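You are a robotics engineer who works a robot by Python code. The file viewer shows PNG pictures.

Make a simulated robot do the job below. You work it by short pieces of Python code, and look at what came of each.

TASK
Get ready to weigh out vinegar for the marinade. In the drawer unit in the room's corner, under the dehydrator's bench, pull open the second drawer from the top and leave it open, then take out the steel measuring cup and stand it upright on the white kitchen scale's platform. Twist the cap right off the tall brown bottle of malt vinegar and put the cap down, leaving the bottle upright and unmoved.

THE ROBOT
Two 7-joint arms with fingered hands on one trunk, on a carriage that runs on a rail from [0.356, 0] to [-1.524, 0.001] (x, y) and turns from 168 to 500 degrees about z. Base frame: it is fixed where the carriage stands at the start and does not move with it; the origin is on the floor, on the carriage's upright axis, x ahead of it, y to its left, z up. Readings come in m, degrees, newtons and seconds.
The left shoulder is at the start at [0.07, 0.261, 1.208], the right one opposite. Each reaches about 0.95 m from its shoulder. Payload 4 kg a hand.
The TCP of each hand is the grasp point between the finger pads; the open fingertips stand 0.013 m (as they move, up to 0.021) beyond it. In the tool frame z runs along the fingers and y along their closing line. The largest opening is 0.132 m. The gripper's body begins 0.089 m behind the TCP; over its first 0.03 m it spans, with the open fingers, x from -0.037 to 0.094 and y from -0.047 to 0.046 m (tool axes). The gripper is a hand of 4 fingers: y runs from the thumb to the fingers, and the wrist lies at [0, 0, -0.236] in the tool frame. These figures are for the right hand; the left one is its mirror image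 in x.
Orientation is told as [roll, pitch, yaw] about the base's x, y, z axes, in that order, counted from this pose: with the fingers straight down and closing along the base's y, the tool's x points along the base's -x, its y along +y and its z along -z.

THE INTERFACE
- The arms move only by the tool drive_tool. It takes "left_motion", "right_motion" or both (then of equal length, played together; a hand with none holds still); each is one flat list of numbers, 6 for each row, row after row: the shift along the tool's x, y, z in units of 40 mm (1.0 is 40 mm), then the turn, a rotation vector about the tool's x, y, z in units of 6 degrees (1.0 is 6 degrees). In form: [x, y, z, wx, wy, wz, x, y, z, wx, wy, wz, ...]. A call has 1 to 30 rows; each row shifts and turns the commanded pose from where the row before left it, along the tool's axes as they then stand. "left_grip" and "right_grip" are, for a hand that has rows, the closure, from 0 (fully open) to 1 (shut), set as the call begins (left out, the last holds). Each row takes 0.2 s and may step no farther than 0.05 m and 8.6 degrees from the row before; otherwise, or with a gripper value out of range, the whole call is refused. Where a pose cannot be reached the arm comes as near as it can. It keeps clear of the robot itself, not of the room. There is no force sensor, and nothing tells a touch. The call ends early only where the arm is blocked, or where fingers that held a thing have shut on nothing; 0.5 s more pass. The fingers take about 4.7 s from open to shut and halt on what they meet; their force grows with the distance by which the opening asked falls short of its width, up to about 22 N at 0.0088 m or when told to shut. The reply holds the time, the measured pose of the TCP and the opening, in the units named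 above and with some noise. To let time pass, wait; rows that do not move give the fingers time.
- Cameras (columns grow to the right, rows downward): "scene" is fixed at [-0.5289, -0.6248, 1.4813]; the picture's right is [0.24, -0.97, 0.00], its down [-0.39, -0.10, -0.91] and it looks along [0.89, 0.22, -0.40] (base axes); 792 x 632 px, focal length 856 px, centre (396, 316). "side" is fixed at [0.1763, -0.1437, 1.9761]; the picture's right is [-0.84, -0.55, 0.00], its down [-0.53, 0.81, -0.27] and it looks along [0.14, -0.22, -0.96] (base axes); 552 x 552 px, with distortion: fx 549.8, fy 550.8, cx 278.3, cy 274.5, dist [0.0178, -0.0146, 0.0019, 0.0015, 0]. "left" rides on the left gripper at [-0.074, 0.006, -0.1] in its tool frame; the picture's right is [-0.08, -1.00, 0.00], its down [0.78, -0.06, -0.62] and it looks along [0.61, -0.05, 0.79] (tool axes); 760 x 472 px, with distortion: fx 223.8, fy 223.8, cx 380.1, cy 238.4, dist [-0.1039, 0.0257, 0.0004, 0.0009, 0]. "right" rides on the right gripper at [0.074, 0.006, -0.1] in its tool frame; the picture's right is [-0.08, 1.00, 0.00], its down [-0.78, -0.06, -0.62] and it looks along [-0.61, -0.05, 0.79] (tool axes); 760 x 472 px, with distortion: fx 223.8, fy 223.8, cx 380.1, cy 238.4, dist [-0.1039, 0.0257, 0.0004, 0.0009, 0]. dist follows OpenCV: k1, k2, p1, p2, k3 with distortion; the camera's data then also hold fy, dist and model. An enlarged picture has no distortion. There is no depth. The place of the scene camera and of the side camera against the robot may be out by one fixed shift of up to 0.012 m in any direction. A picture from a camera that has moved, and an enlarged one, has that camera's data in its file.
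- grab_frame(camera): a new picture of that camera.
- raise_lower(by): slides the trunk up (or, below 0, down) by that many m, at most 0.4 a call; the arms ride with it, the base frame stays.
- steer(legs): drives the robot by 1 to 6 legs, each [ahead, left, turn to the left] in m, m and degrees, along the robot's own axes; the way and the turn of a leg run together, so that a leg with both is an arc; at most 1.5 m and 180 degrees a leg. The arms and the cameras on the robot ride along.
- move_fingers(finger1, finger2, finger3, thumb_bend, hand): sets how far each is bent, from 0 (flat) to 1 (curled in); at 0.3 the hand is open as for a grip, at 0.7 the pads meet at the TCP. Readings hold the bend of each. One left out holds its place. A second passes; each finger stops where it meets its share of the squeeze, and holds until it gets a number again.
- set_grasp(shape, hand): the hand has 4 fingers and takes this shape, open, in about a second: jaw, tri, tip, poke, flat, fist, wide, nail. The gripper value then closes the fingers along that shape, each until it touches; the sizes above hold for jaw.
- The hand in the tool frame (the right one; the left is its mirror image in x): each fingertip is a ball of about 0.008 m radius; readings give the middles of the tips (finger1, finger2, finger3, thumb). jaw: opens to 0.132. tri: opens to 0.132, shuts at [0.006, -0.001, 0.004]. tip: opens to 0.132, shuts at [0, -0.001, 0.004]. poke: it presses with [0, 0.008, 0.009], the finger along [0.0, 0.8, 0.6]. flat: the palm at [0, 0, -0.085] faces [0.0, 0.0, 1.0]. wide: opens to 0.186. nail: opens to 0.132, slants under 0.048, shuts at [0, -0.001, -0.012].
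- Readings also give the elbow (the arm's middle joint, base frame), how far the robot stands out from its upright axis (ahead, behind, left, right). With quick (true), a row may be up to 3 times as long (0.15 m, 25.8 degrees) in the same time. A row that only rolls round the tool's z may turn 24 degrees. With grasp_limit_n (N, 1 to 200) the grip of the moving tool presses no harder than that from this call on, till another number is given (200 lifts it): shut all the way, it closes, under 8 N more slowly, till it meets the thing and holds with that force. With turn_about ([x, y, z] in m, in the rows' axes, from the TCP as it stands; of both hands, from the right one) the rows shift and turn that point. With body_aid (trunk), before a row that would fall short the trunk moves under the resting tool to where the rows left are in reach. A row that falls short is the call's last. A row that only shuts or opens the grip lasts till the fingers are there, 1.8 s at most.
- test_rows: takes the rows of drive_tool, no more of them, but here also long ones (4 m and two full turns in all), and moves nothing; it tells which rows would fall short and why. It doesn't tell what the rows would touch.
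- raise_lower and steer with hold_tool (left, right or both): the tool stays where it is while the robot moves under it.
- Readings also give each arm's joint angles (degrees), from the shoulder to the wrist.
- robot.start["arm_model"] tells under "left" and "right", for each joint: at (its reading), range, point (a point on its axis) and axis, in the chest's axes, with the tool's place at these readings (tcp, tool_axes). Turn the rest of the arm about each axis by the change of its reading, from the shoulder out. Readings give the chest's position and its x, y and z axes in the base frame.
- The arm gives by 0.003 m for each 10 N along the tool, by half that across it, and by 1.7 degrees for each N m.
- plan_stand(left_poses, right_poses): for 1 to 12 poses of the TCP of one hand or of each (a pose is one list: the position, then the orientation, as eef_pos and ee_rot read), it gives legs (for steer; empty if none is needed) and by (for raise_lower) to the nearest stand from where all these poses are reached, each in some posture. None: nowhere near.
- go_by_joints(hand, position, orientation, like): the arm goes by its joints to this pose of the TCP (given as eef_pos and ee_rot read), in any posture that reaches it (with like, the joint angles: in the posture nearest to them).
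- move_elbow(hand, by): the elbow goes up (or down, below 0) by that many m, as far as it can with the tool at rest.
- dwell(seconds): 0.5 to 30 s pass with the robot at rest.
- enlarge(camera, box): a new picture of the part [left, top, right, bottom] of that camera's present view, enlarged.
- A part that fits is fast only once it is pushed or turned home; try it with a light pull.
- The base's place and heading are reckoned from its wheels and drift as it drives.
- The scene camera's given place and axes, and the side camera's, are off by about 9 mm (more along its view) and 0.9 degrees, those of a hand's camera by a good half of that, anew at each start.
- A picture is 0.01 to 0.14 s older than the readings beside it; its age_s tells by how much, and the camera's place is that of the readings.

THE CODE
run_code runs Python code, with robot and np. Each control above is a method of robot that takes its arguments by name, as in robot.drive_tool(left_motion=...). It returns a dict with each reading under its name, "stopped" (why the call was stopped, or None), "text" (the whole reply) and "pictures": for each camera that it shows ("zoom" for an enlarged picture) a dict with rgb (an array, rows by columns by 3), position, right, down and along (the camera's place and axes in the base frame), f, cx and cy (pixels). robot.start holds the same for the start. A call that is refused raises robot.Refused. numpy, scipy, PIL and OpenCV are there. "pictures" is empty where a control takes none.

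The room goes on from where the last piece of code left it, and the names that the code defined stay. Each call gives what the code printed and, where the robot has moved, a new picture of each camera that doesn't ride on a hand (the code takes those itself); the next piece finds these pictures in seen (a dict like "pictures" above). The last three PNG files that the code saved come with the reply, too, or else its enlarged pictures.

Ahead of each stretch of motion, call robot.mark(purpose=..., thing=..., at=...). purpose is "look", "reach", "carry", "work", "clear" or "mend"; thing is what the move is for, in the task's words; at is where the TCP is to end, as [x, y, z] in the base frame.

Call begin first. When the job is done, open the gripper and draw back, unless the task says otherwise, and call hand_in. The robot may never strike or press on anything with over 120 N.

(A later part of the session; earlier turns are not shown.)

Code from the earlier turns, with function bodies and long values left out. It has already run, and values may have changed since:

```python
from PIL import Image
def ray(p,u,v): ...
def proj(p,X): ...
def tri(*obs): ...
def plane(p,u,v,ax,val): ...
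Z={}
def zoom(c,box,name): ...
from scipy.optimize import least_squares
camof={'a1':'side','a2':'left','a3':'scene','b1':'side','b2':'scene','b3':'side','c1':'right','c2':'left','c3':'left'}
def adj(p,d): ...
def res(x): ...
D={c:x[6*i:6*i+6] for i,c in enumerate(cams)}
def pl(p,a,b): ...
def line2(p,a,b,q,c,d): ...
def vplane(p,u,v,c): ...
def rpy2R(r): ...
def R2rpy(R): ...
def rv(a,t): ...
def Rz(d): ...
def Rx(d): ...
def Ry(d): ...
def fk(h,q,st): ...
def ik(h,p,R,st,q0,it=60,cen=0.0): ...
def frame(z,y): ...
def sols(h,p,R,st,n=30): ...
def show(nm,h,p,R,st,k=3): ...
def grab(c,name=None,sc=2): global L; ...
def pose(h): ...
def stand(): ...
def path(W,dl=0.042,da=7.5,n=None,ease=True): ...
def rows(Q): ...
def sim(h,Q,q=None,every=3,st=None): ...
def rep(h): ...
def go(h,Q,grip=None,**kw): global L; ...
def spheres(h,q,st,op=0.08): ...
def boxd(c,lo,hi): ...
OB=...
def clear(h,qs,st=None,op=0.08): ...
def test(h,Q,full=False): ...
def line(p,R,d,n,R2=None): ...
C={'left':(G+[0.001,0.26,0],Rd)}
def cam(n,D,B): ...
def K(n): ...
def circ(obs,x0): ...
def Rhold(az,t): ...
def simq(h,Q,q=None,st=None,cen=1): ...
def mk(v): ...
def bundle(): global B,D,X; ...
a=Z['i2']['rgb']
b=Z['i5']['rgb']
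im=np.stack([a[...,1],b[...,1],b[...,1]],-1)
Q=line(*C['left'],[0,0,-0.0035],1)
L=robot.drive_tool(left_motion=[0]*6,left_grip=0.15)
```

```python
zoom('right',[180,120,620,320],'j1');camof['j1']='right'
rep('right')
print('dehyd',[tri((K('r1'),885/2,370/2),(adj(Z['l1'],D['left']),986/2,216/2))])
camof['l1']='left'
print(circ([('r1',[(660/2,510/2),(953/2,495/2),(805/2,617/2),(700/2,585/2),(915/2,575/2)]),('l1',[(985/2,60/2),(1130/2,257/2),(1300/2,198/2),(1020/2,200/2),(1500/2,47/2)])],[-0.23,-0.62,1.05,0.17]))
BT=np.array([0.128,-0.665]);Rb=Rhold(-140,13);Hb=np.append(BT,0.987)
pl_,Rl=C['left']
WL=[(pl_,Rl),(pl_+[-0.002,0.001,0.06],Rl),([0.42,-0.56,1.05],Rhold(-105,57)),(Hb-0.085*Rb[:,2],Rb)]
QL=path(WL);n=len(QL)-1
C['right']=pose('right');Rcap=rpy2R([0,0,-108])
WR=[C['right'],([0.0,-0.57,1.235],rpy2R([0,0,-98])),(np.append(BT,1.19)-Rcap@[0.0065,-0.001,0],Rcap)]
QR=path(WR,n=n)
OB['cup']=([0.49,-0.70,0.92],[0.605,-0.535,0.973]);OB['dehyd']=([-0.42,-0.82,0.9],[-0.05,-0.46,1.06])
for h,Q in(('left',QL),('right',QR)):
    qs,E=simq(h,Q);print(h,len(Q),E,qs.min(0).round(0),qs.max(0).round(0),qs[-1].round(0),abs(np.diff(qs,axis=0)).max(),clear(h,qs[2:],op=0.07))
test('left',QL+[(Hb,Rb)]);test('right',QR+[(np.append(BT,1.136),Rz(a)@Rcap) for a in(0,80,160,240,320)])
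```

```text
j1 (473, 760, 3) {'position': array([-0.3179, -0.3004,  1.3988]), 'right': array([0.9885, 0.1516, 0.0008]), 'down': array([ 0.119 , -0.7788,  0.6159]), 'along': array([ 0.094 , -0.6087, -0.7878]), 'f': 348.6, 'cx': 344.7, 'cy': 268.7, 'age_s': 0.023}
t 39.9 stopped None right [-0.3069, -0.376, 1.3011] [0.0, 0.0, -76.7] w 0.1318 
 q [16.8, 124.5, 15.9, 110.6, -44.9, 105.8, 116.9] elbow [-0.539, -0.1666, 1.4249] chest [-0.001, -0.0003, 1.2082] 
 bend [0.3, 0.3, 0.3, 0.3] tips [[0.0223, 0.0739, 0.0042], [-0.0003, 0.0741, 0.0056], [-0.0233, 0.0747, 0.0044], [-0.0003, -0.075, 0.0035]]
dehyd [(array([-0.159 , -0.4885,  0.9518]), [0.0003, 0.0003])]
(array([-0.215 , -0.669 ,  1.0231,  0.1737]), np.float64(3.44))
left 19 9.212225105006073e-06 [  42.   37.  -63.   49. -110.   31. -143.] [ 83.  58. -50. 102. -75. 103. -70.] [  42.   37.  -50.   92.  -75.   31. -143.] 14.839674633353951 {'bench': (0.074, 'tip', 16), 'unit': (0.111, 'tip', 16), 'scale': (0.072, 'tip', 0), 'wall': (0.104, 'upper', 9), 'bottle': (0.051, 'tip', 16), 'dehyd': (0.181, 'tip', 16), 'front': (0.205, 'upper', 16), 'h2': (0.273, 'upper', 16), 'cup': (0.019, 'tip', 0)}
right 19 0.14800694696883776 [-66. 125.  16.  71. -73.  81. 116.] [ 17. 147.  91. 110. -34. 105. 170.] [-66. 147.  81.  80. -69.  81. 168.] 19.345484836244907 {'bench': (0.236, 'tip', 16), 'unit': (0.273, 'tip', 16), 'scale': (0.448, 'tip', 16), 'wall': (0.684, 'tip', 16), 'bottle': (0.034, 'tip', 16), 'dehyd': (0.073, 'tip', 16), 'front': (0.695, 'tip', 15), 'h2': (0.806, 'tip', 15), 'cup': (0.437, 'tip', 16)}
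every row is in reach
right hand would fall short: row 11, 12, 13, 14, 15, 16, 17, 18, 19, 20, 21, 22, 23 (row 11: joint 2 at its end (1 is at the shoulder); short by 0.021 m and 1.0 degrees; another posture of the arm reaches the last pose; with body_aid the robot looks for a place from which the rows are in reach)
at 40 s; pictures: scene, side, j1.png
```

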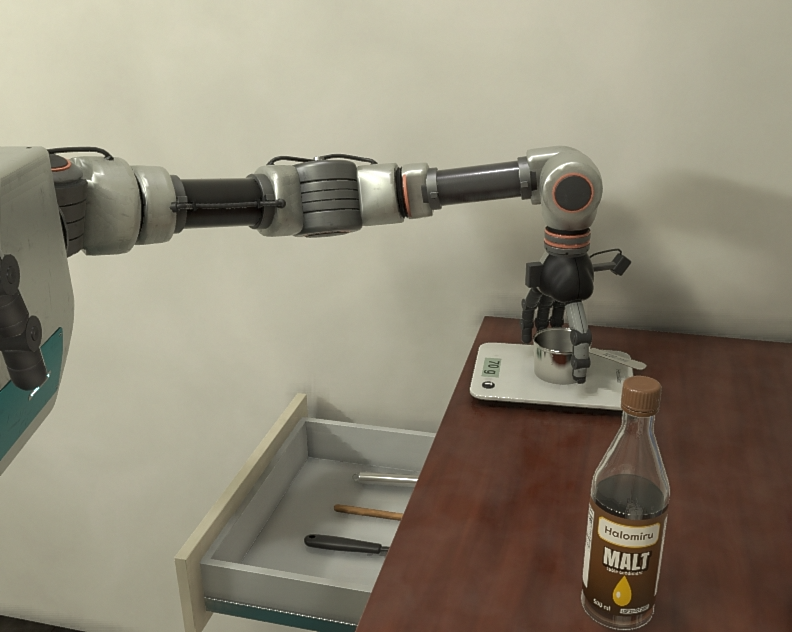

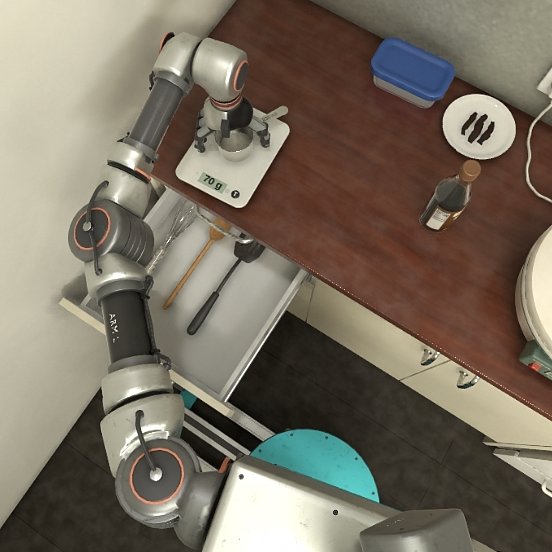

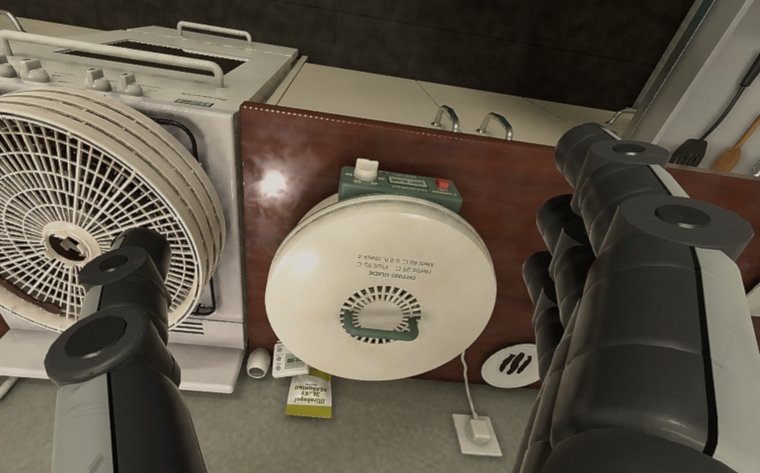

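```python
OB['shelf']=([-0.15,-1.0,1.62],[0.8,-0.77,1.85]);OB['back']=([-2,-1.2,0],[1,-0.99,3]);OB['trays']=([-0.95,-0.85,0.9],[-0.45,-0.42,1.12]);OB['bracket']=([-0.04,-1,1.45],[0.03,-0.82,1.63])
q0=np.array(L['right_joint angles'])
for tgt in ([0.126,-0.67,1.185],[0.07,-0.60,1.21]):
    o=sols('right',tgt,Rcap,stand(),120);o=[a for a in o if a[1][5]>0]
    print(tgt,len(o))
    for m,q in o[:3]:
        qs=[q0+(q-q0)*t for t in np.linspace(0,1,31)]
        print(round(m),q.round(0),{k:v for k,v in clear('right',qs,op=0.08).items() if v[0]<0.25})
        print('   ',np.array([fk('right',q_,stand())[0] for q_ in qs[::3]]).round(2).tolist())
print(fk('right',q,stand())[2].round(2))
```

```text
[0.126, -0.67, 1.185] 9
15 [ 114.   -3. -117.   27.  -54.  100.  149.] {'bench': (0.148, 'tip', 18), 'unit': (0.185, 'tip', 18), 'bottle': (-0.012, 'tip', 24), 'dehyd': (-0.012, 'tip', 17), 'shelf': (0.162, 'fore', 30), 'back': (0.168, 'fore', 22), 'trays': (-0.049, 'upper', 16), 'bracket': (0.075, 'fore', 27)}
    [[-0.31, -0.37, 1.3], [-0.35, -0.42, 1.28], [-0.37, -0.46, 1.25], [-0.36, -0.52, 1.2], [-0.31, -0.57, 1.16], [-0.23, -0.61, 1.12], [-0.14, -0.64, 1.11], [-0.05, -0.65, 1.1], [0.03, -0.65, 1.11], [0.08, -0.66, 1.13], [0.13, -0.67, 1.19]]
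13 [ 118.   -4. -134.   30.  -37.   95.  146.] {'bench': (0.144, 'tip', 19), 'unit': (0.181, 'tip', 19), 'bottle': (-0.012, 'tip', 23), 'dehyd': (-0.012, 'tip', 16), 'shelf': (0.162, 'fore', 30), 'back': (0.171, 'fore', 22), 'trays': (-0.049, 'upper', 16), 'bracket': (0.084, 'fore', 27)}
    [[-0.31, -0.37, 1.3], [-0.35, -0.41, 1.28], [-0.36, -0.46, 1.24], [-0.34, -0.51, 1.2], [-0.29, -0.56, 1.15], [-0.2, -0.6, 1.12], [-0.11, -0.62, 1.1], [-0.02, -0.63, 1.09], [0.04, -0.63, 1.1], [0.09, -0.65, 1.12], [0.13, -0.67, 1.18]]
6 [106.  -3. -78.  25. -93. 109. 150.] {'bench': (0.161, 'tip', 18), 'unit': (0.198, 'tip', 18), 'bottle': (0.006, 'tip', 25), 'dehyd': (-0.002, 'tip', 18), 'shelf': (0.162, 'fore', 30), 'back': (0.169, 'fore', 23), 'trays': (-0.058, 'upper', 17), 'bracket': (0.059, 'fore', 27)}
    [[-0.31, -0.37, 1.3], [-0.36, -0.42, 1.29], [-0.39, -0.47, 1.26], [-0.39, -0.53, 1.22], [-0.36, -0.59, 1.17], [-0.29, -0.64, 1.14], [-0.2, -0.68, 1.12], [-0.1, -0.69, 1.12], [-0.01, -0.69, 1.13], [0.07, -0.68, 1.15], [0.13, -0.67, 1.19]]
[0.07, -0.6, 1.21] 10
10 [ 126.   12. -119.   61.  -50.   92.  162.] {'bench': (0.213, 'upper', 16), 'unit': (0.248, 'upper', 16), 'bottle': (0.038, 'tip', 27), 'dehyd': (0.056, 'tip', 17), 'shelf': (0.183, 'fore', 29), 'trays': (-0.007, 'upper', 17), 'bracket': (0.117, 'fore', 25)}
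    [[-0.31, -0.37, 1.3], [-0.34, -0.4, 1.28], [-0.35, -0.44, 1.25], [-0.33, -0.48, 1.22], [-0.29, -0.52, 1.2], [-0.22, -0.55, 1.19], [-0.14, -0.57, 1.18], [-0.06, -0.57, 1.18], [0.0, -0.58, 1.18], [0.05, -0.58, 1.19], [0.07, -0.6, 1.21]]
4 [114.  14. -94.  59. -71. 104. 168.] {'bench': (0.202, 'upper', 17), 'unit': (0.237, 'upper', 17), 'bottle': (0.041, 'tip', 27), 'dehyd': (0.051, 'tip', 17), 'shelf': (0.177, 'fore', 28), 'trays': (-0.02, 'upper', 18), 'bracket': (0.113, 'fore', 26)}
    [[-0.31, -0.37, 1.3], [-0.35, -0.4, 1.29], [-0.36, -0.44, 1.26], [-0.36, -0.48, 1.23], [-0.32, -0.52, 1.2], [-0.26, -0.56, 1.18], [-0.19, -0.58, 1.17], [-0.11, -0.6, 1.17], [-0.04, -0.6, 1.18], [0.02, -0.6, 1.19], [0.07, -0.6, 1.21]]
4 [114.  14. -93.  59. -72. 104. 168.] {'bench': (0.201, 'upper', 17), 'unit': (0.236, 'upper', 17), 'bottle': (0.041, 'tip', 27), 'dehyd': (0.051, 'tip', 17), 'shelf': (0.177, 'fore', 28), 'trays': (-0.021, 'upper', 18), 'bracket': (0.113, 'fore', 26)}
    [[-0.31, -0.37, 1.3], [-0.35, -0.4, 1.29], [-0.37, -0.44, 1.26], [-0.36, -0.48, 1.23], [-0.32, -0.52, 1.2], [-0.27, -0.56, 1.18], [-0.19, -0.59, 1.17], [-0.11, -0.6, 1.17], [-0.04, -0.6, 1.18], [0.02, -0.6, 1.19], [0.07, -0.6, 1.21]]
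[[-0.17 -0.11  1.21]
 [-0.24 -0.13  1.21]
 [-0.24 -0.23  1.25]
 [-0.22 -0.47  1.35]
 [-0.15 -0.55  1.39]
 [ 0.07 -0.6   1.45]
 [ 0.07 -0.6   1.39]]
at 40 s; pictures: none, as the robot has not moved
```

```python
print('trays',circ([('r1',[(243/2,360/2),(330/2,291/2),(430/2,290/2),(540/2,370/2),(578/2,480/2),(330/2,500/2)]),('l1',[(1303/2,400/2),(1330/2,300/2),(1420/2,200/2),(1400/2,441/2),(1500/2,425/2)])],[-0.65,-0.62,1.05,0.17]))
st2=(stand()[0],stand()[1],stand()[2]+0.12)
for tgt in ([0.126,-0.67,1.20],[0.10,-0.635,1.24],[0.07,-0.60,1.27]):
    o=sols('right',tgt,rpy2R([0,0,-100]),st2,100);o=[a for a in o if a[1][5]>0]
    print(tgt,len(o))
    for m,q in o[:2]:
        qs=[q0+(q-q0)*t for t in np.linspace(0,1,31)]
        print(round(m),q.round(0),{k:v for k,v in clear('right',qs,st2,op=0.08).items() if v[0]<0.25})
        print('   ',np.array([fk('right',q_,st2)[0] for q_ in qs[::3]]).round(2).tolist())
QL=path([(pl_+[0,0,0.12],Rl),([0.42,-0.56,1.06],Rhold(-105,57)),(Hb-0.085*Rb[:,2],Rb),(Hb,Rb)])
qs,E=simq('left',QL,st=st2);print(E,qs[::3].round(0),qs[-1].round(0),clear('left',qs,st2,op=0.07))
```

```text
trays (array([-0.6453, -0.6121,  1.0271,  0.1797]), np.float64(11.82))
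[0.126, -0.67, 1.2] 7
24 [ 107.    3. -112.   41.  -63.   90.  148.] {'bench': (0.226, 'tip', 22), 'bottle': (0.023, 'tip', 27), 'dehyd': (0.063, 'tip', 22), 'shelf': (0.149, 'fore', 30), 'back': (0.195, 'fore', 22), 'trays': (0.061, 'upper', 17), 'bracket': (0.061, 'fore', 25)}
    [[-0.31, -0.37, 1.42], [-0.35, -0.42, 1.4], [-0.37, -0.46, 1.36], [-0.35, -0.52, 1.31], [-0.3, -0.56, 1.26], [-0.23, -0.6, 1.22], [-0.14, -0.63, 1.2], [-0.05, -0.64, 1.18], [0.03, -0.64, 1.17], [0.09, -0.65, 1.17], [0.13, -0.67, 1.2]]
12 [ 95.   3. -75.  40. -99. 103. 150.] {'bench': (0.229, 'tip', 21), 'bottle': (0.035, 'tip', 27), 'dehyd': (0.066, 'tip', 21), 'shelf': (0.149, 'fore', 30), 'back': (0.191, 'fore', 23), 'trays': (0.045, 'upper', 18), 'bracket': (0.046, 'fore', 26)}
    [[-0.31, -0.37, 1.42], [-0.35, -0.42, 1.4], [-0.38, -0.47, 1.37], [-0.38, -0.52, 1.32], [-0.35, -0.58, 1.27], [-0.29, -0.62, 1.22], [-0.2, -0.66, 1.19], [-0.11, -0.68, 1.18], [-0.02, -0.68, 1.17], [0.06, -0.68, 1.18], [0.13, -0.67, 1.2]]
[0.1, -0.635, 1.24] 7
11 [100.  10. -81.  53. -88. 104. 158.] {'bottle': (0.076, 'tip', 27), 'dehyd': (0.109, 'tip', 20), 'shelf': (0.13, 'fore', 28), 'back': (0.229, 'fore', 23), 'trays': (0.065, 'upper', 18), 'bracket': (0.072, 'fore', 25)}
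    [[-0.31, -0.37, 1.42], [-0.35, -0.41, 1.4], [-0.37, -0.45, 1.37], [-0.37, -0.5, 1.33], [-0.34, -0.54, 1.29], [-0.28, -0.59, 1.25], [-0.2, -0.62, 1.23], [-0.11, -0.64, 1.22], [-0.03, -0.64, 1.22], [0.04, -0.64, 1.23], [0.1, -0.63, 1.24]]
9 [ 97.  10. -76.  53. -93. 106. 158.] {'bottle': (0.076, 'tip', 27), 'dehyd': (0.108, 'tip', 21), 'shelf': (0.129, 'fore', 28), 'back': (0.229, 'fore', 23), 'trays': (0.061, 'upper', 18), 'bracket': (0.072, 'fore', 26)}
    [[-0.31, -0.37, 1.42], [-0.35, -0.41, 1.4], [-0.37, -0.45, 1.37], [-0.37, -0.5, 1.33], [-0.34, -0.55, 1.29], [-0.29, -0.59, 1.25], [-0.21, -0.62, 1.23], [-0.12, -0.64, 1.22], [-0.04, -0.64, 1.22], [0.04, -0.64, 1.22], [0.1, -0.63, 1.24]]
[0.07, -0.6, 1.27] 7
8 [103.  16. -82.  65. -84. 106. 164.] {'bottle': (0.11, 'tip', 28), 'dehyd': (0.14, 'tip', 20), 'shelf': (0.124, 'fore', 26), 'trays': (0.08, 'upper', 18), 'bracket': (0.112, 'fore', 26)}
    [[-0.31, -0.37, 1.42], [-0.35, -0.4, 1.4], [-0.37, -0.44, 1.37], [-0.36, -0.48, 1.33], [-0.33, -0.52, 1.3], [-0.28, -0.56, 1.27], [-0.21, -0.58, 1.26], [-0.13, -0.6, 1.25], [-0.05, -0.61, 1.25], [0.01, -0.6, 1.26], [0.07, -0.6, 1.27]]
6 [100.  16. -77.  65. -88. 109. 164.] {'bottle': (0.109, 'tip', 27), 'dehyd': (0.138, 'tip', 20), 'shelf': (0.124, 'fore', 26), 'trays': (0.076, 'upper', 19), 'bracket': (0.112, 'fore', 26)}
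    [[-0.31, -0.37, 1.42], [-0.35, -0.4, 1.4], [-0.37, -0.44, 1.37], [-0.37, -0.48, 1.33], [-0.34, -0.52, 1.3], [-0.29, -0.56, 1.27], [-0.22, -0.59, 1.25], [-0.14, -0.6, 1.25], [-0.06, -0.61, 1.25], [0.01, -0.61, 1.26], [0.07, -0.6, 1.27]]
1.671909707376875e-05 [[  77.   40.  -62.   49. -110.   98.  -71.]
 [  71.   49.  -61.   72. -107.   88.  -72.]
 [  65.   55.  -61.   89. -107.   73.  -78.]
 [  58.   57.  -60.   98. -106.   55.  -87.]
 [  47.   52.  -59.   97.  -96.   32. -109.]
 [  32.   34.  -49.   84.  -68.   29. -162.]
 [  35.   18.  -48.   68.  -67.   31. -172.]] [  35.   18.  -48.   68.  -67.   31. -172.] {'bench': (0.054, 'tip', 18), 'unit': (0.091, 'tip', 18), 'scale': (0.103, 'tip', 10), 'wall': (0.109, 'upper', 9), 'bottle': (0.005, 'tip', 17), 'dehyd': (0.117, 'tip', 18), 'front': (0.257, 'upper', 16), 'h2': (0.325, 'upper', 16), 'cup': (0.057, 'tip', 8), 'shelf': (0.308, 'fore', 0), 'back': (0.253, 'tip', 18), 'trays': (0.517, 'tip', 18), 'bracket': (0.428, 'cam', 18)}
at 40 s; pictures: none, as the robot has not moved
```

```python
st2=(stand()[0],stand()[1],stand()[2]+0.10)
for az in(-125,-135,-145,-155):
  for t in (13,20,25):
    Rb_=Rhold(az,t)
    QL=path([(pl_+[0,0,0.10],Rl),([0.42,-0.57,1.055],Rhold(-105,57)),(Hb-0.085*Rb_[:,2],Rb_),(Hb,Rb_)])
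    qs,E=simq('left',QL,st=st2);print(az,t,round(E,4),qs[-1].round(0),qs[:,5].min().round(0),qs[:,6].min().round(0),abs(np.diff(qs,axis=0)).max().round(0))
```

```text
-125 13 0.0 [  51.   29.  -71.   82. -130.    7.  -83.] 7.0 -84.0 10.0
-125 20 0.0 [  52.   28.  -69.   83. -127.   17.  -86.] 17.0 -86.0 8.0
-125 25 0.0 [  53.   28.  -68.   84. -126.   24.  -86.] 24.0 -86.0 8.0
-135 13 0.0 [  36.   21.  -52.   74.  -73.   22. -160.] 20.0 -160.0 24.0
-135 20 0.0 [  44.   25.  -60.   75.  -84.   23. -140.] 22.0 -140.0 17.0
-135 25 0.0 [  49.   26.  -63.   76.  -92.   26. -128.] 26.0 -128.0 13.0
-145 13 0.0 [  37.   18.  -47.   66.  -66.   37. -172.] 32.0 -172.0 15.0
-145 20 0.0 [  43.   21.  -54.   68.  -73.   36. -160.] 36.0 -160.0 15.0
-145 25 0.0 [  47.   22.  -57.   69.  -79.   38. -151.] 38.0 -151.0 14.0
-155 13 0.025 [  35.    8.  -26.   57.  -84.   61. -172.] 41.0 -172.0 27.0
-155 20 0.0 [  46.   18.  -52.   59.  -66.   50. -172.] 45.0 -172.0 12.0
-155 25 0.0 [  48.   19.  -55.   60.  -71.   50. -165.] 48.0 -165.0 11.0
at 40 s; pictures: none, as the robot has not moved
```

```python
robot.mark(purpose='clear',thing='steel measuring cup',at=(pl_+[0,0,0.10]).tolist())
L=robot.raise_lower(by=0.10);rep('left')
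assert not L['stopped']
Rb=Rhold(-132,18)
QL=path([pose('left'),([0.42,-0.57,1.055],Rhold(-100,58)),(Hb-0.085*Rb[:,2],Rb)])
r=test('left',QL+[(Hb,Rb)])
if 'every row' in r['text']:
    robot.mark(purpose='reach',thing='tall brown bottle of malt vinegar',at=Hb.tolist())
    go('left',QL,grip=0.2,grasp_limit_n=200);C['left']=QL[-1]
    grab('left','l10');camof['l10']='left'
    zoom('scene',[500,360,760,632],'k1');zoom('side',[370,120,510,260],'k2');camof.update(k1='scene',k2='side')
```

```text
t 41.7 stopped None left [0.5651, -0.5768, 1.0491] [0.0, 0.0, -62.2] w 0.112 
 q [76.7, 40.7, -62.2, 49.6, -110.1, 97.5, -70.3] elbow [0.5538, -0.2427, 1.2523] chest [-0.0006, 0.0005, 1.3072] 
 bend [0.36, 0.36, 0.36, 0.36] tips [[-0.0223, 0.0639, 0.0058], [0.0004, 0.0643, 0.0062], [0.0232, 0.0636, 0.0057], [-0.0001, -0.0659, 0.003]]
every row is in reach
t 46.2 stopped None left [0.1835, -0.6036, 1.0155] [-0.1, -72.3, -131.7] w 0.1048 
 q [41.4, 39.4, -60.4, 92.5, -90.2, 17.5, -127.5] elbow [0.5289, -0.1635, 1.0908] chest [-0.0006, 0.0008, 1.3072] 
 bend [0.38, 0.38, 0.38, 0.38] tips [[-0.0232, 0.0611, 0.0047], [0.0004, 0.0601, 0.0047], [0.0229, 0.0615, 0.005], [-0.0005, -0.0624, 0.0033]]
 err [0.0014 0.0013 0.0022] 0.36
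k1 (632, 792, 3) {'position': array([-0.5289, -0.6248,  1.4813]), 'right': array([ 0.2441, -0.9698,  0.    ]), 'down': array([-0.3926, -0.0988, -0.9144]), 'along': array([ 0.8867,  0.2232, -0.4049]), 'f': 1988.8, 'cx': -128.1, 'cy': -102.2, 'age_s': 0.102}
k2 (552, 552, 3) {'position': array([ 0.1763, -0.1437,  1.9761]), 'right': array([-0.8384, -0.545 ,  0.    ]), 'down': array([-0.5255,  0.8084, -0.2651]), 'along': array([ 0.1445, -0.2223, -0.9642]), 'f': 2173.9, 'cx': -361.0, 'cy': 609.3, 'age_s': 0.07}
at 46 s; pictures: scene, side, l10.png, k1.png, k2.png
```

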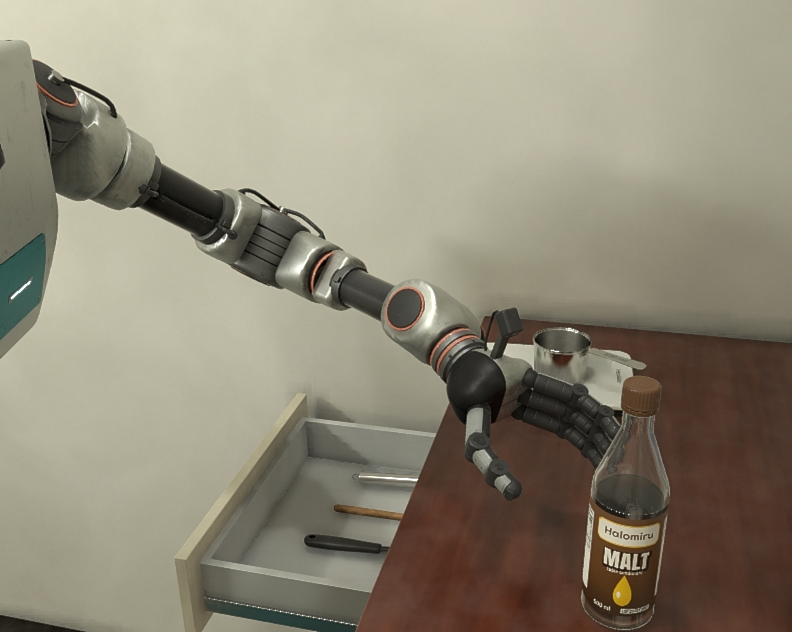

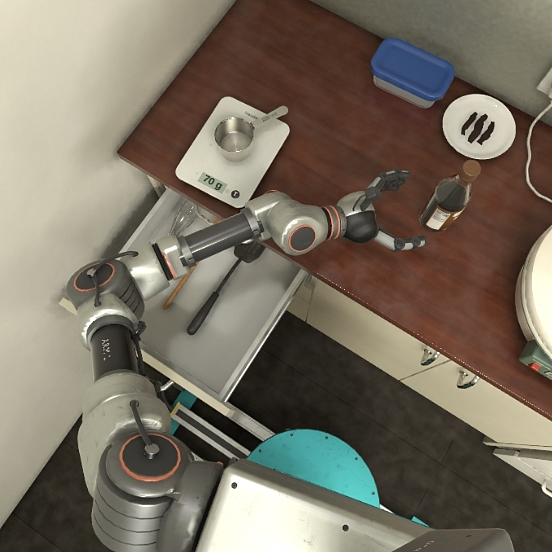

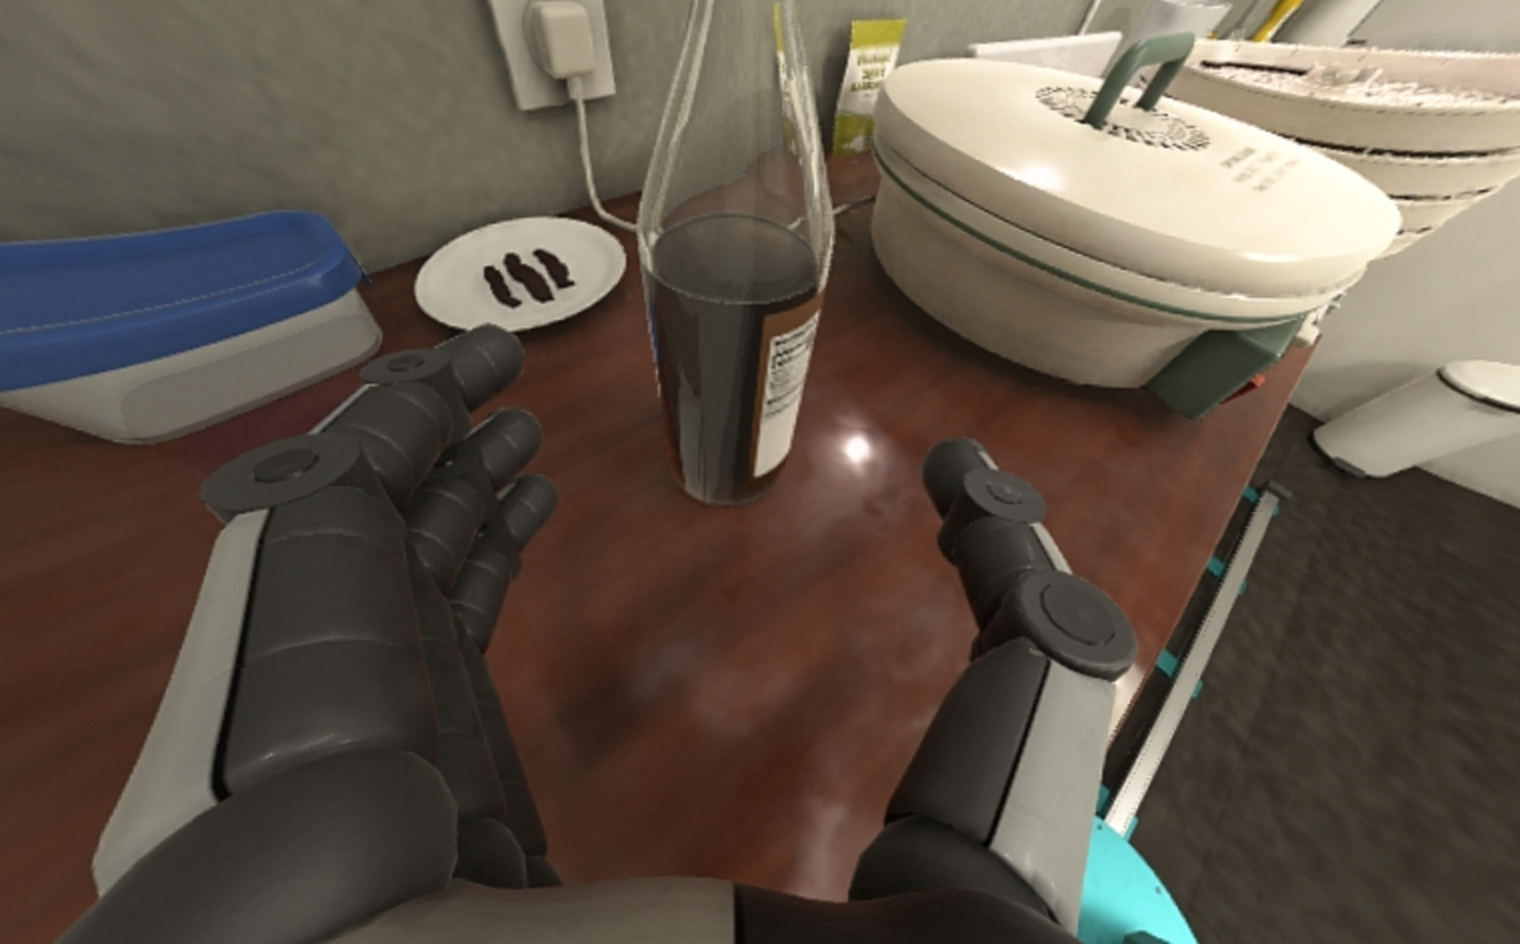

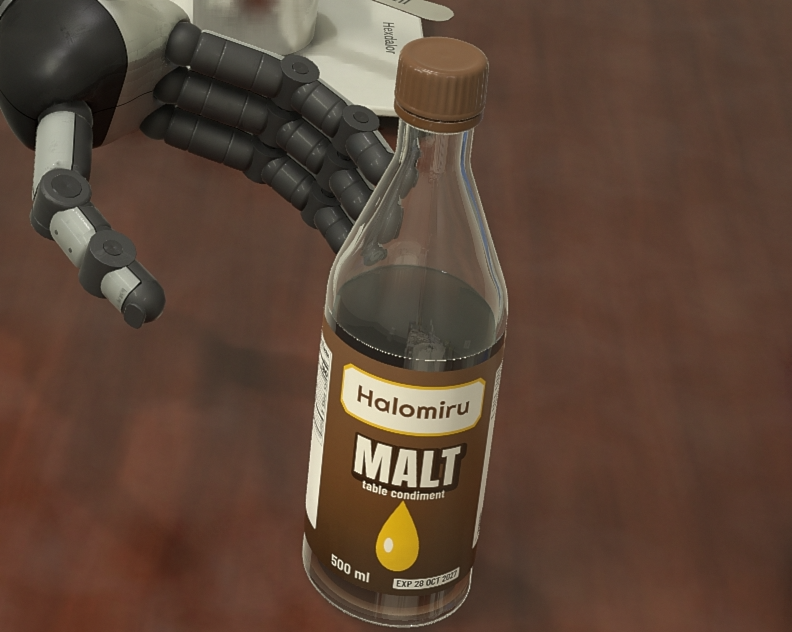

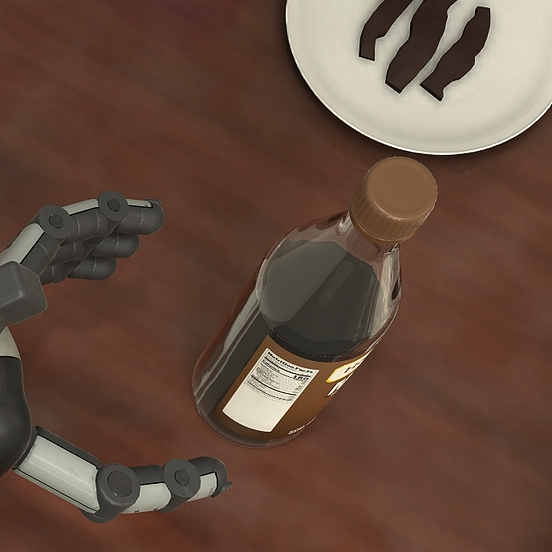

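```python
p,R=pose('left');pk=fk('left',L['left_joint angles'],stand())[0];print(p,pk,C['left'][0])
print('thumb',tri((K('k1'),143,300),(K('k2'),208,474)),p+R@[0,-0.0624,0.0035]);w=p+R@[-0.023,0.061,0.005];print('f1',plane(K('k2'),147,218,2,w[2]),w)
def cyl(obs,x0):
    def r(x):
        o=[]
        for n,pts in obs:
            for u,v in pts:
                oo,d=ray(K(n),u,v);d=d[:2]/np.linalg.norm(d[:2]);c=x[:2]-oo[:2];o.append(abs(d[0]*c[1]-d[1]*c[0])-x[2])
        return np.array(o)*1000
    s_=least_squares(r,x0,x_scale=0.01);return s_.x.round(4),s_.fun.round(1)
print(cyl([('k1',[(320,340),(503,360),(305,520),(477,540)]),('k2',[(232,316),(200,362),(375,354)]),('l10',[(646/2,300/2),(823/2,300/2),(667/2,450/2),(790/2,450/2)])],[0.128,-0.665,0.033]))
print(tri((K('k1'),444,54),(K('k2'),402,187)))
print('dehyd handle',tri((K('l10'),1160/2,40/2),(K('j1'),380,338)))
```

```text
[ 0.1835 -0.6036  1.0155] [ 0.1839 -0.6025  1.0155] [ 0.1821 -0.6049  1.0133]
thumb (array([ 0.1307, -0.5637,  1.0187]), [0.0003, 0.0003]) [ 0.1348 -0.5645  1.0145]
f1 [ 0.2166 -0.6532  1.0359] [ 0.2212 -0.653   1.0359]
(array([ 0.1283, -0.6673,  0.0335]), array([ 1.5, -1.4,  0.4, -1.3, -3.3, -2.1,  2.4,  3.1, -1.3,  3.4, -1.4]))
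(array([ 0.128 , -0.6651,  1.1421]), [0.0001, 0.0001])
dehyd handle (array([-0.2192, -0.6711,  1.0728]), [0.0017, 0.0017])
at 46 s; pictures: none, as the robot has not moved
```

```python
Hb=np.array([0.1305,-0.6655,0.987])
Q=line(p,R,Hb-p,6,Rb);go('left',Q);C['left']=Q[-1]
if not L['stopped']:
    L=robot.drive_tool(left_motion=[0]*6,left_grip=1.0);rep('left')
grab('left','l11');zoom('scene',[500,360,760,632],'k3');zoom('side',[370,120,510,260],'k4');camof.update(l11='left',k3='scene',k4='side')
```

```text
t 47.9 stopped None left [0.1286, -0.6659, 0.988] [0.5, -72.0, -132.5] w 0.1048 
 q [43.4, 25.8, -60.8, 77.1, -87.4, 18.2, -136.2] elbow [0.4618, -0.2202, 1.0658] chest [-0.0006, 0.0009, 1.3072] 
 bend [0.38, 0.38, 0.38, 0.38] tips [[-0.0232, 0.0611, 0.0047], [0.0004, 0.0601, 0.0047], [0.0229, 0.0615, 0.005], [-0.0005, -0.0624, 0.0033]]
 err [-0.0019 -0.0004  0.001 ] 0.16
t 51.1 stopped None left [0.1285, -0.6661, 0.9878] [0.6, -71.9, -132.6] w 0.0573 
 q [43.4, 25.7, -60.9, 77.1, -87.5, 18.2, -136.1] elbow [0.4618, -0.2202, 1.0658] chest [-0.0007, 0.0007, 1.3072] 
 bend [0.51, 0.5, 0.5, 0.55] tips [[-0.0232, 0.0404, 0.0053], [0.0007, 0.0407, 0.0057], [0.0227, 0.0415, 0.0052], [0.0006, -0.0339, 0.0027]]
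k3 (632, 792, 3) {'position': array([-0.5289, -0.6248,  1.4813]), 'right': array([ 0.2441, -0.9698,  0.    ]), 'down': array([-0.3926, -0.0988, -0.9144]), 'along': array([ 0.8867,  0.2232, -0.4049]), 'f': 1988.8, 'cx': -128.1, 'cy': -102.2, 'age_s': 0.085}
k4 (552, 552, 3) {'position': array([ 0.1763, -0.1437,  1.9761]), 'right': array([-0.8384, -0.545 ,  0.    ]), 'down': array([-0.5255,  0.8084, -0.2651]), 'along': array([ 0.1445, -0.2223, -0.9642]), 'f': 2173.9, 'cx': -361.0, 'cy': 609.3, 'age_s': 0.053}
at 51 s; pictures: scene, side, l11.png, k3.png, k4.png
```

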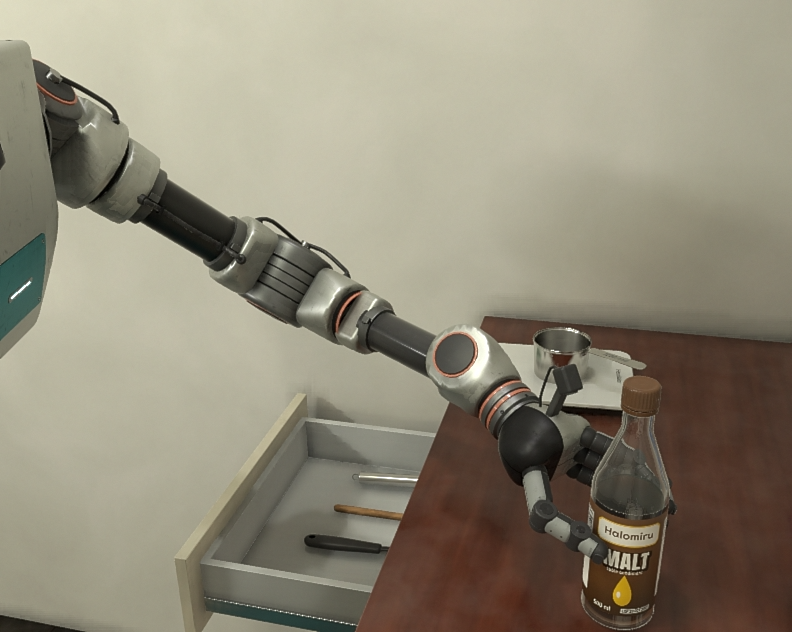

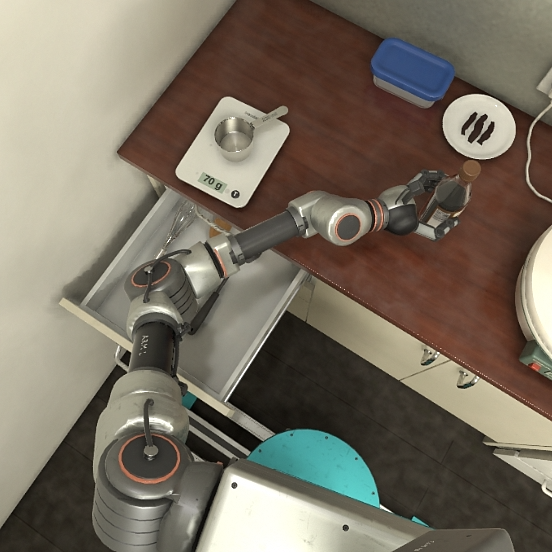

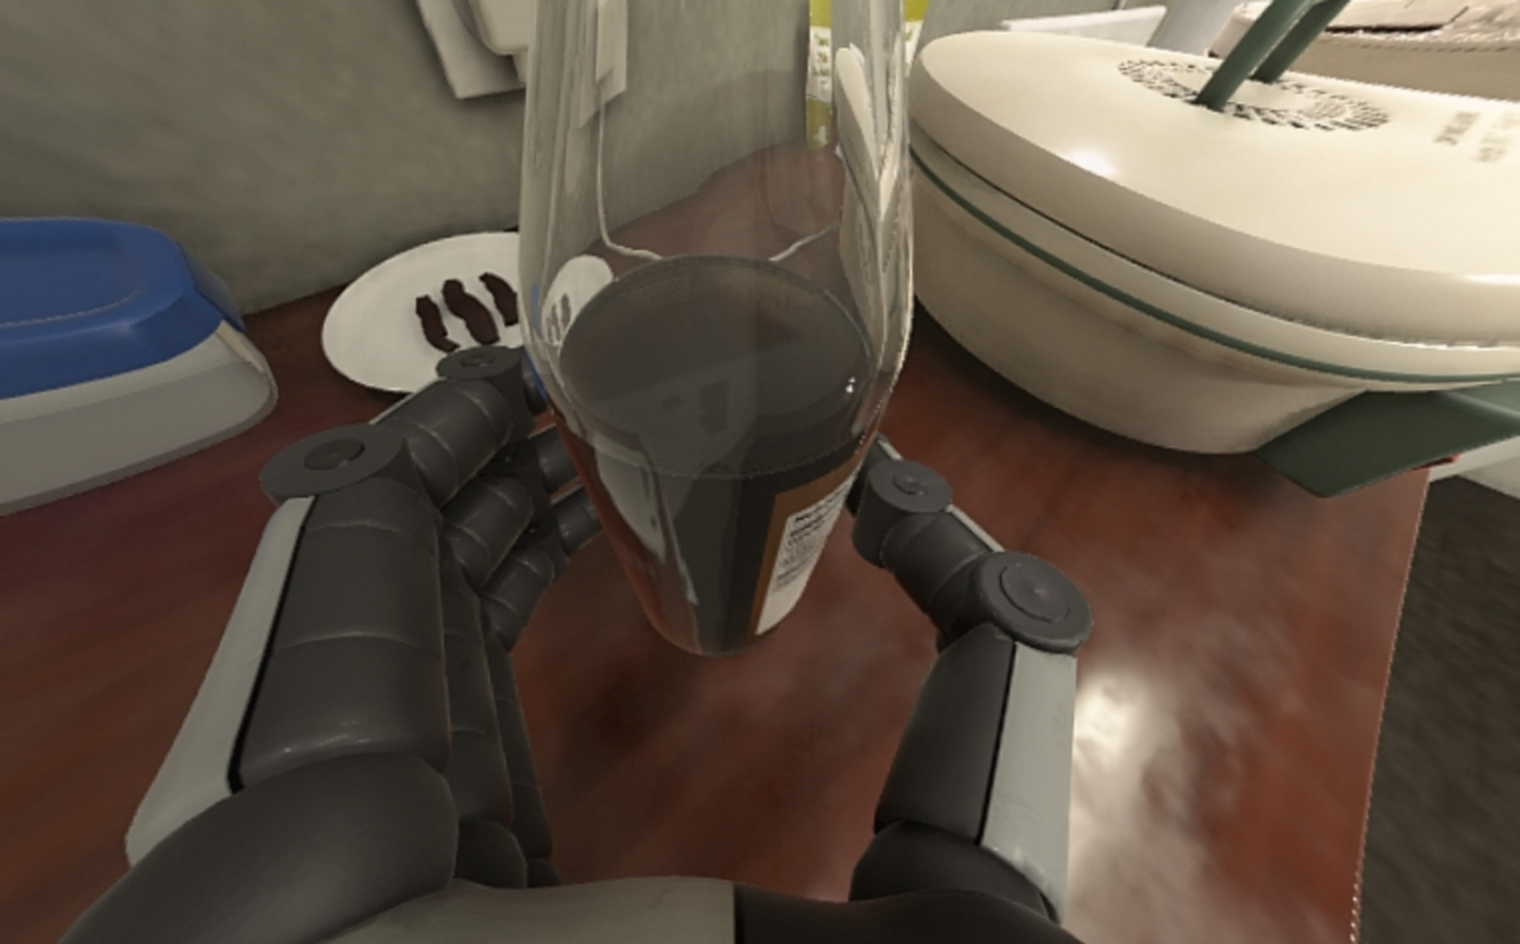

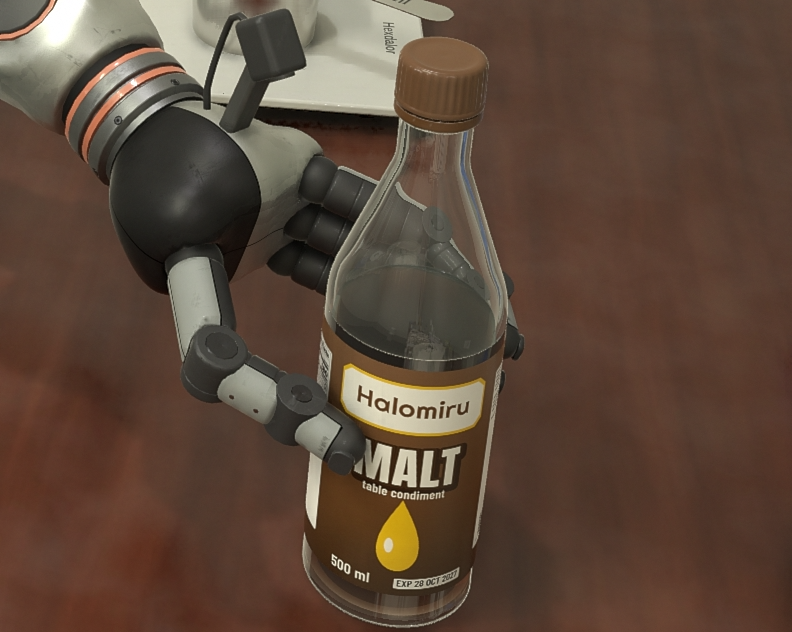

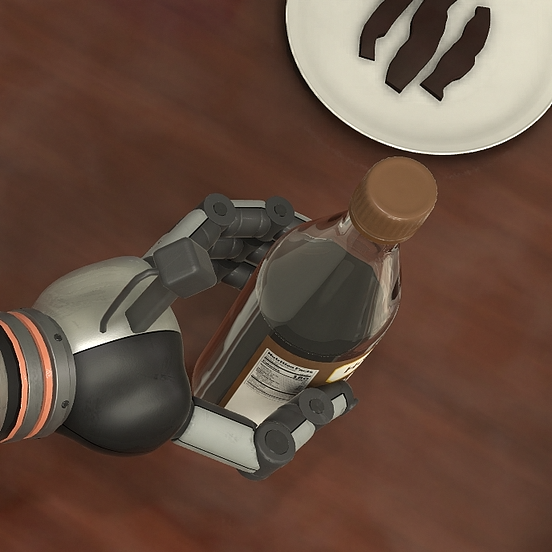

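```python
OB['trays']=([-0.95,-0.85,0.9],[-0.45,-0.42,1.07]);OB['dehyd']=([-0.40,-0.85,0.9],[-0.04,-0.47,1.08])
q0=np.array(L['right_joint angles']);tgt=np.array([0.105,-0.638,1.245]);Rt=rpy2R([0,0,-100])
q,e=ik('right',tgt,Rt,stand(),[118,9,-112,52,-60,94,155]);qs=[q0+(q-q0)*t for t in np.linspace(0,1,31)]
cl=clear('right',qs,op=0.10);print(q.round(0),e,{k:v for k,v in cl.items() if v[0]<0.25})
print(np.array([fk('right',q_,stand())[0] for q_ in qs[::3]]).round(2).tolist())
if e<1e-3 and min(v[0] for v in cl.values())>0.05:
    robot.mark(purpose='reach',thing='cap of the malt vinegar bottle',at=[0.13,-0.667,1.136])
    L=robot.set_grasp(shape='tri',hand='right');rep('right')
    L=robot.go_by_joints(hand='right',position=tgt.tolist(),orientation=[0,0,-100],like=q.tolist());rep('right');rep('left')
    grab('right','r2');zoom('right',[220,100,600,340],'m1');camof.update(r2='right',m1='right')
```

```text
[ 115.    8. -112.   51.  -60.   92.  152.] 1.5382672263623328e-07 {'bottle': (0.077, 'tip', 27), 'dehyd': (0.072, 'tip', 19), 'shelf': (0.131, 'fore', 29), 'back': (0.223, 'fore', 22), 'trays': (0.113, 'upper', 17), 'bracket': (0.068, 'fore', 25)}
[[-0.31, -0.37, 1.4], [-0.34, -0.41, 1.38], [-0.36, -0.45, 1.35], [-0.35, -0.5, 1.31], [-0.3, -0.54, 1.27], [-0.23, -0.58, 1.24], [-0.14, -0.6, 1.23], [-0.06, -0.61, 1.22], [0.02, -0.62, 1.22], [0.07, -0.62, 1.22], [0.1, -0.64, 1.24]]
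t 52.0 stopped None right [-0.3067, -0.3749, 1.3998] [0.0, 0.0, -76.7] w 0.1319 
 q [16.8, 124.5, 15.9, 110.5, -44.9, 105.9, 116.9] elbow [-0.5403, -0.1657, 1.5263] chest [-0.0006, 0.0007, 1.3072] 
 bend [0.3, 0.3, 0.04, 0.28] tips [[0.0223, 0.0739, 0.0042], [-0.0003, 0.0741, 0.0056], [-0.0232, 0.0999, -0.0103], [-0.0003, -0.0765, 0.0036]]
t 56.2 stopped None right [0.106, -0.6381, 1.2434] [0.0, 0.0, -99.9] w 0.1319 
 q [114.3, 7.7, -110.9, 51.1, -60.7, 92.5, 152.6] elbow [-0.1801, -0.469, 1.4519] chest [-0.0001, -0.0008, 1.3078] 
 bend [0.3, 0.3, 0.02, 0.27] tips [[0.0223, 0.0739, 0.0042], [-0.0003, 0.0741, 0.0056], [-0.0229, 0.1013, -0.0121], [-0.0003, -0.0765, 0.0036]]
t 56.2 stopped None left [0.1285, -0.6662, 0.9877] [0.6, -71.9, -132.5] w 0.0573 
 q [43.6, 25.8, -61.3, 77.0, -87.1, 17.8, -136.3] elbow [0.462, -0.22, 1.0668] chest [-0.0001, -0.0008, 1.3078] 
 bend [0.51, 0.5, 0.5, 0.55] tips [[-0.0232, 0.0404, 0.0053], [0.0007, 0.0407, 0.0057], [0.0227, 0.0415, 0.0052], [0.0006, -0.0339, 0.0027]]
m1 (473, 760, 3) {'position': array([ 0.1238, -0.5652,  1.3439]), 'right': array([ 0.9692, -0.2465, -0.0015]), 'down': array([-0.1931, -0.763 ,  0.6169]), 'along': array([-0.1532, -0.5976, -0.7871]), 'f': 397.8, 'cx': 318.5, 'cy': 273.6, 'age_s': 0.042}
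at 56 s; pictures: scene, side, r2.png, m1.png
```

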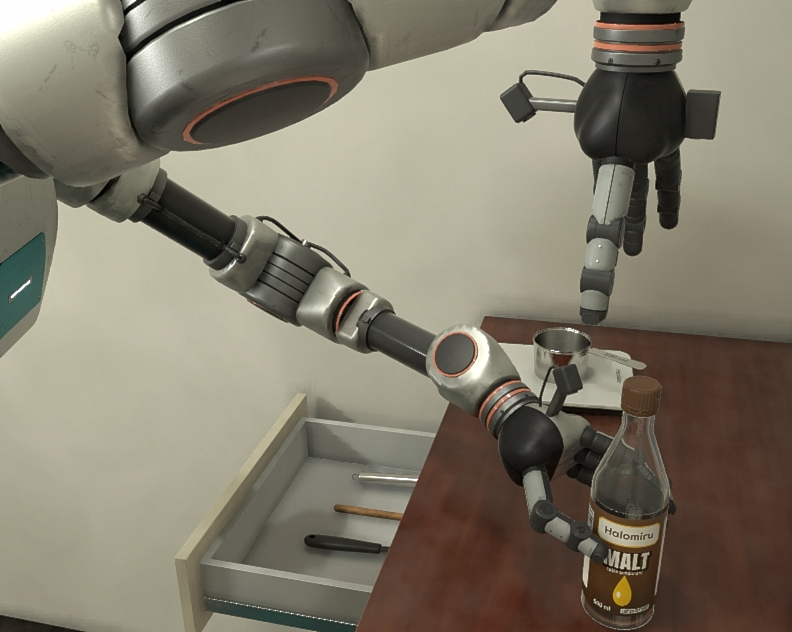

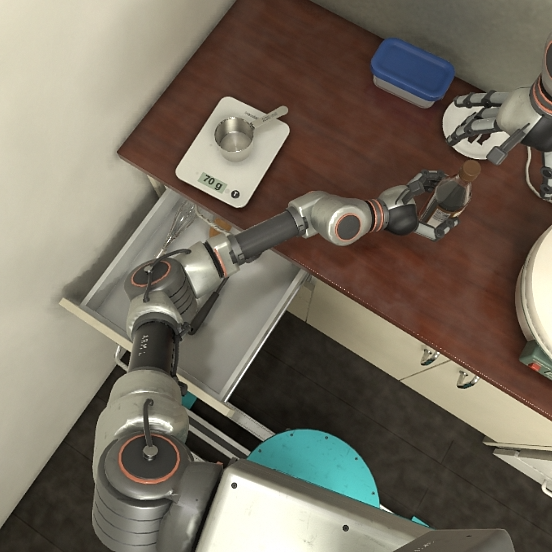

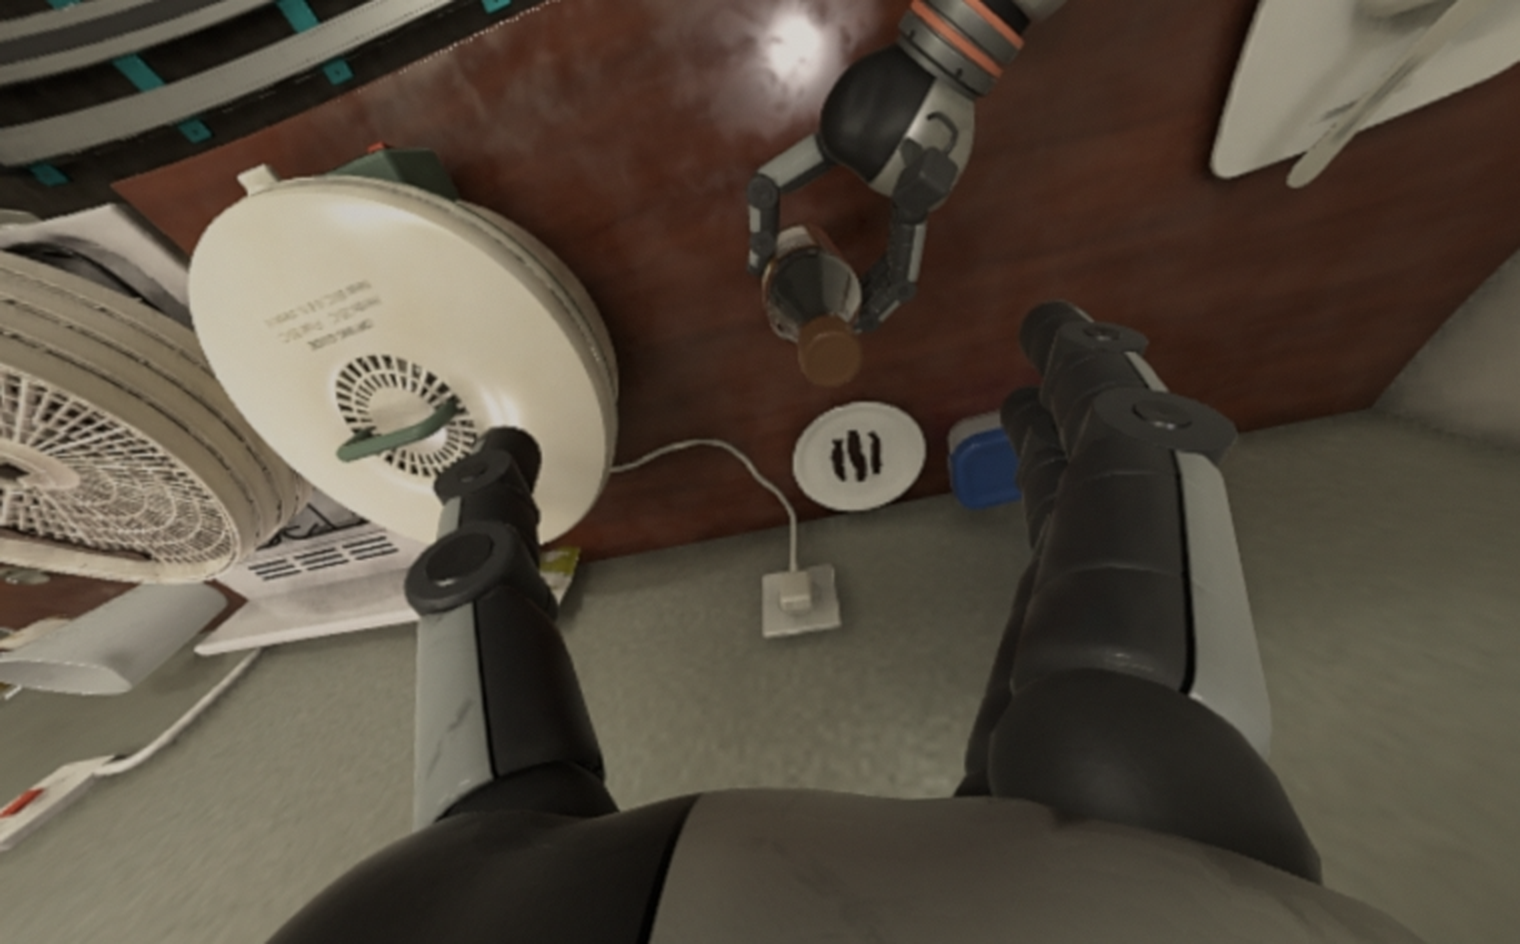

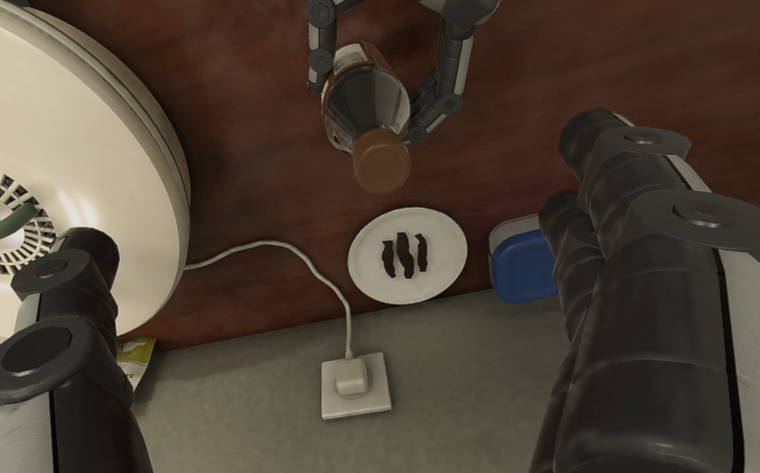

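```python
zoom('scene',[540,190,740,430],'m2');zoom('side',[432,85,552,205],'m3');camof.update(m2='scene',m3='side')
p,R=pose('right');p=(p+tgt)/2;R=Rt
for t,uv in(([0.0228,0.074,0.005],(593,142)),([0,0.074,0.005],(567,218)),([0,-0.0765,0.0036],(87,257))):print(proj(K('m1'),p+R@t)[0]-uv)
print(plane(K('m1'),382,168,2,1.142))
for t in ([0.0228,0.074,0.005],[0,0.074,0.005],[-0.023,0.1013,-0.012],[0,-0.0765,0.0036]):print(proj(K('m2'),p+R@t),proj(K('m3'),p+R@t))
```

```text
m2 (632, 792, 3) {'position': array([-0.5289, -0.6248,  1.4813]), 'right': array([ 0.2441, -0.9698,  0.    ]), 'down': array([-0.3926, -0.0988, -0.9144]), 'along': array([ 0.8867,  0.2232, -0.4049]), 'f': 2254.0, 'cx': -246.5, 'cy': 331.8, 'age_s': 0.068}
m3 (552, 552, 3) {'position': array([ 0.1763, -0.1437,  1.9761]), 'right': array([-0.8384, -0.545 ,  0.    ]), 'down': array([-0.5255,  0.8084, -0.2651]), 'along': array([ 0.1445, -0.2223, -0.9642]), 'f': 2538.5, 'cx': -706.1, 'cy': 871.9, 'age_s': 0.102}
[-0.9142 13.7838]
[0.6695 8.3809]
[14.109   3.8331]
[ 0.1299 -0.6611  1.142 ]
[[315.1403 151.432 ]] [[ 80.6695 246.3137]]
[[387.3615 160.6361]] [[124.1569 199.5474]]
[[481.0497  93.6601]] [[116.4925  73.2862]]
[[285.6539 332.2354]] [[511.0162 487.1343]]
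at 56 s; pictures: m2.png, m3.png
```

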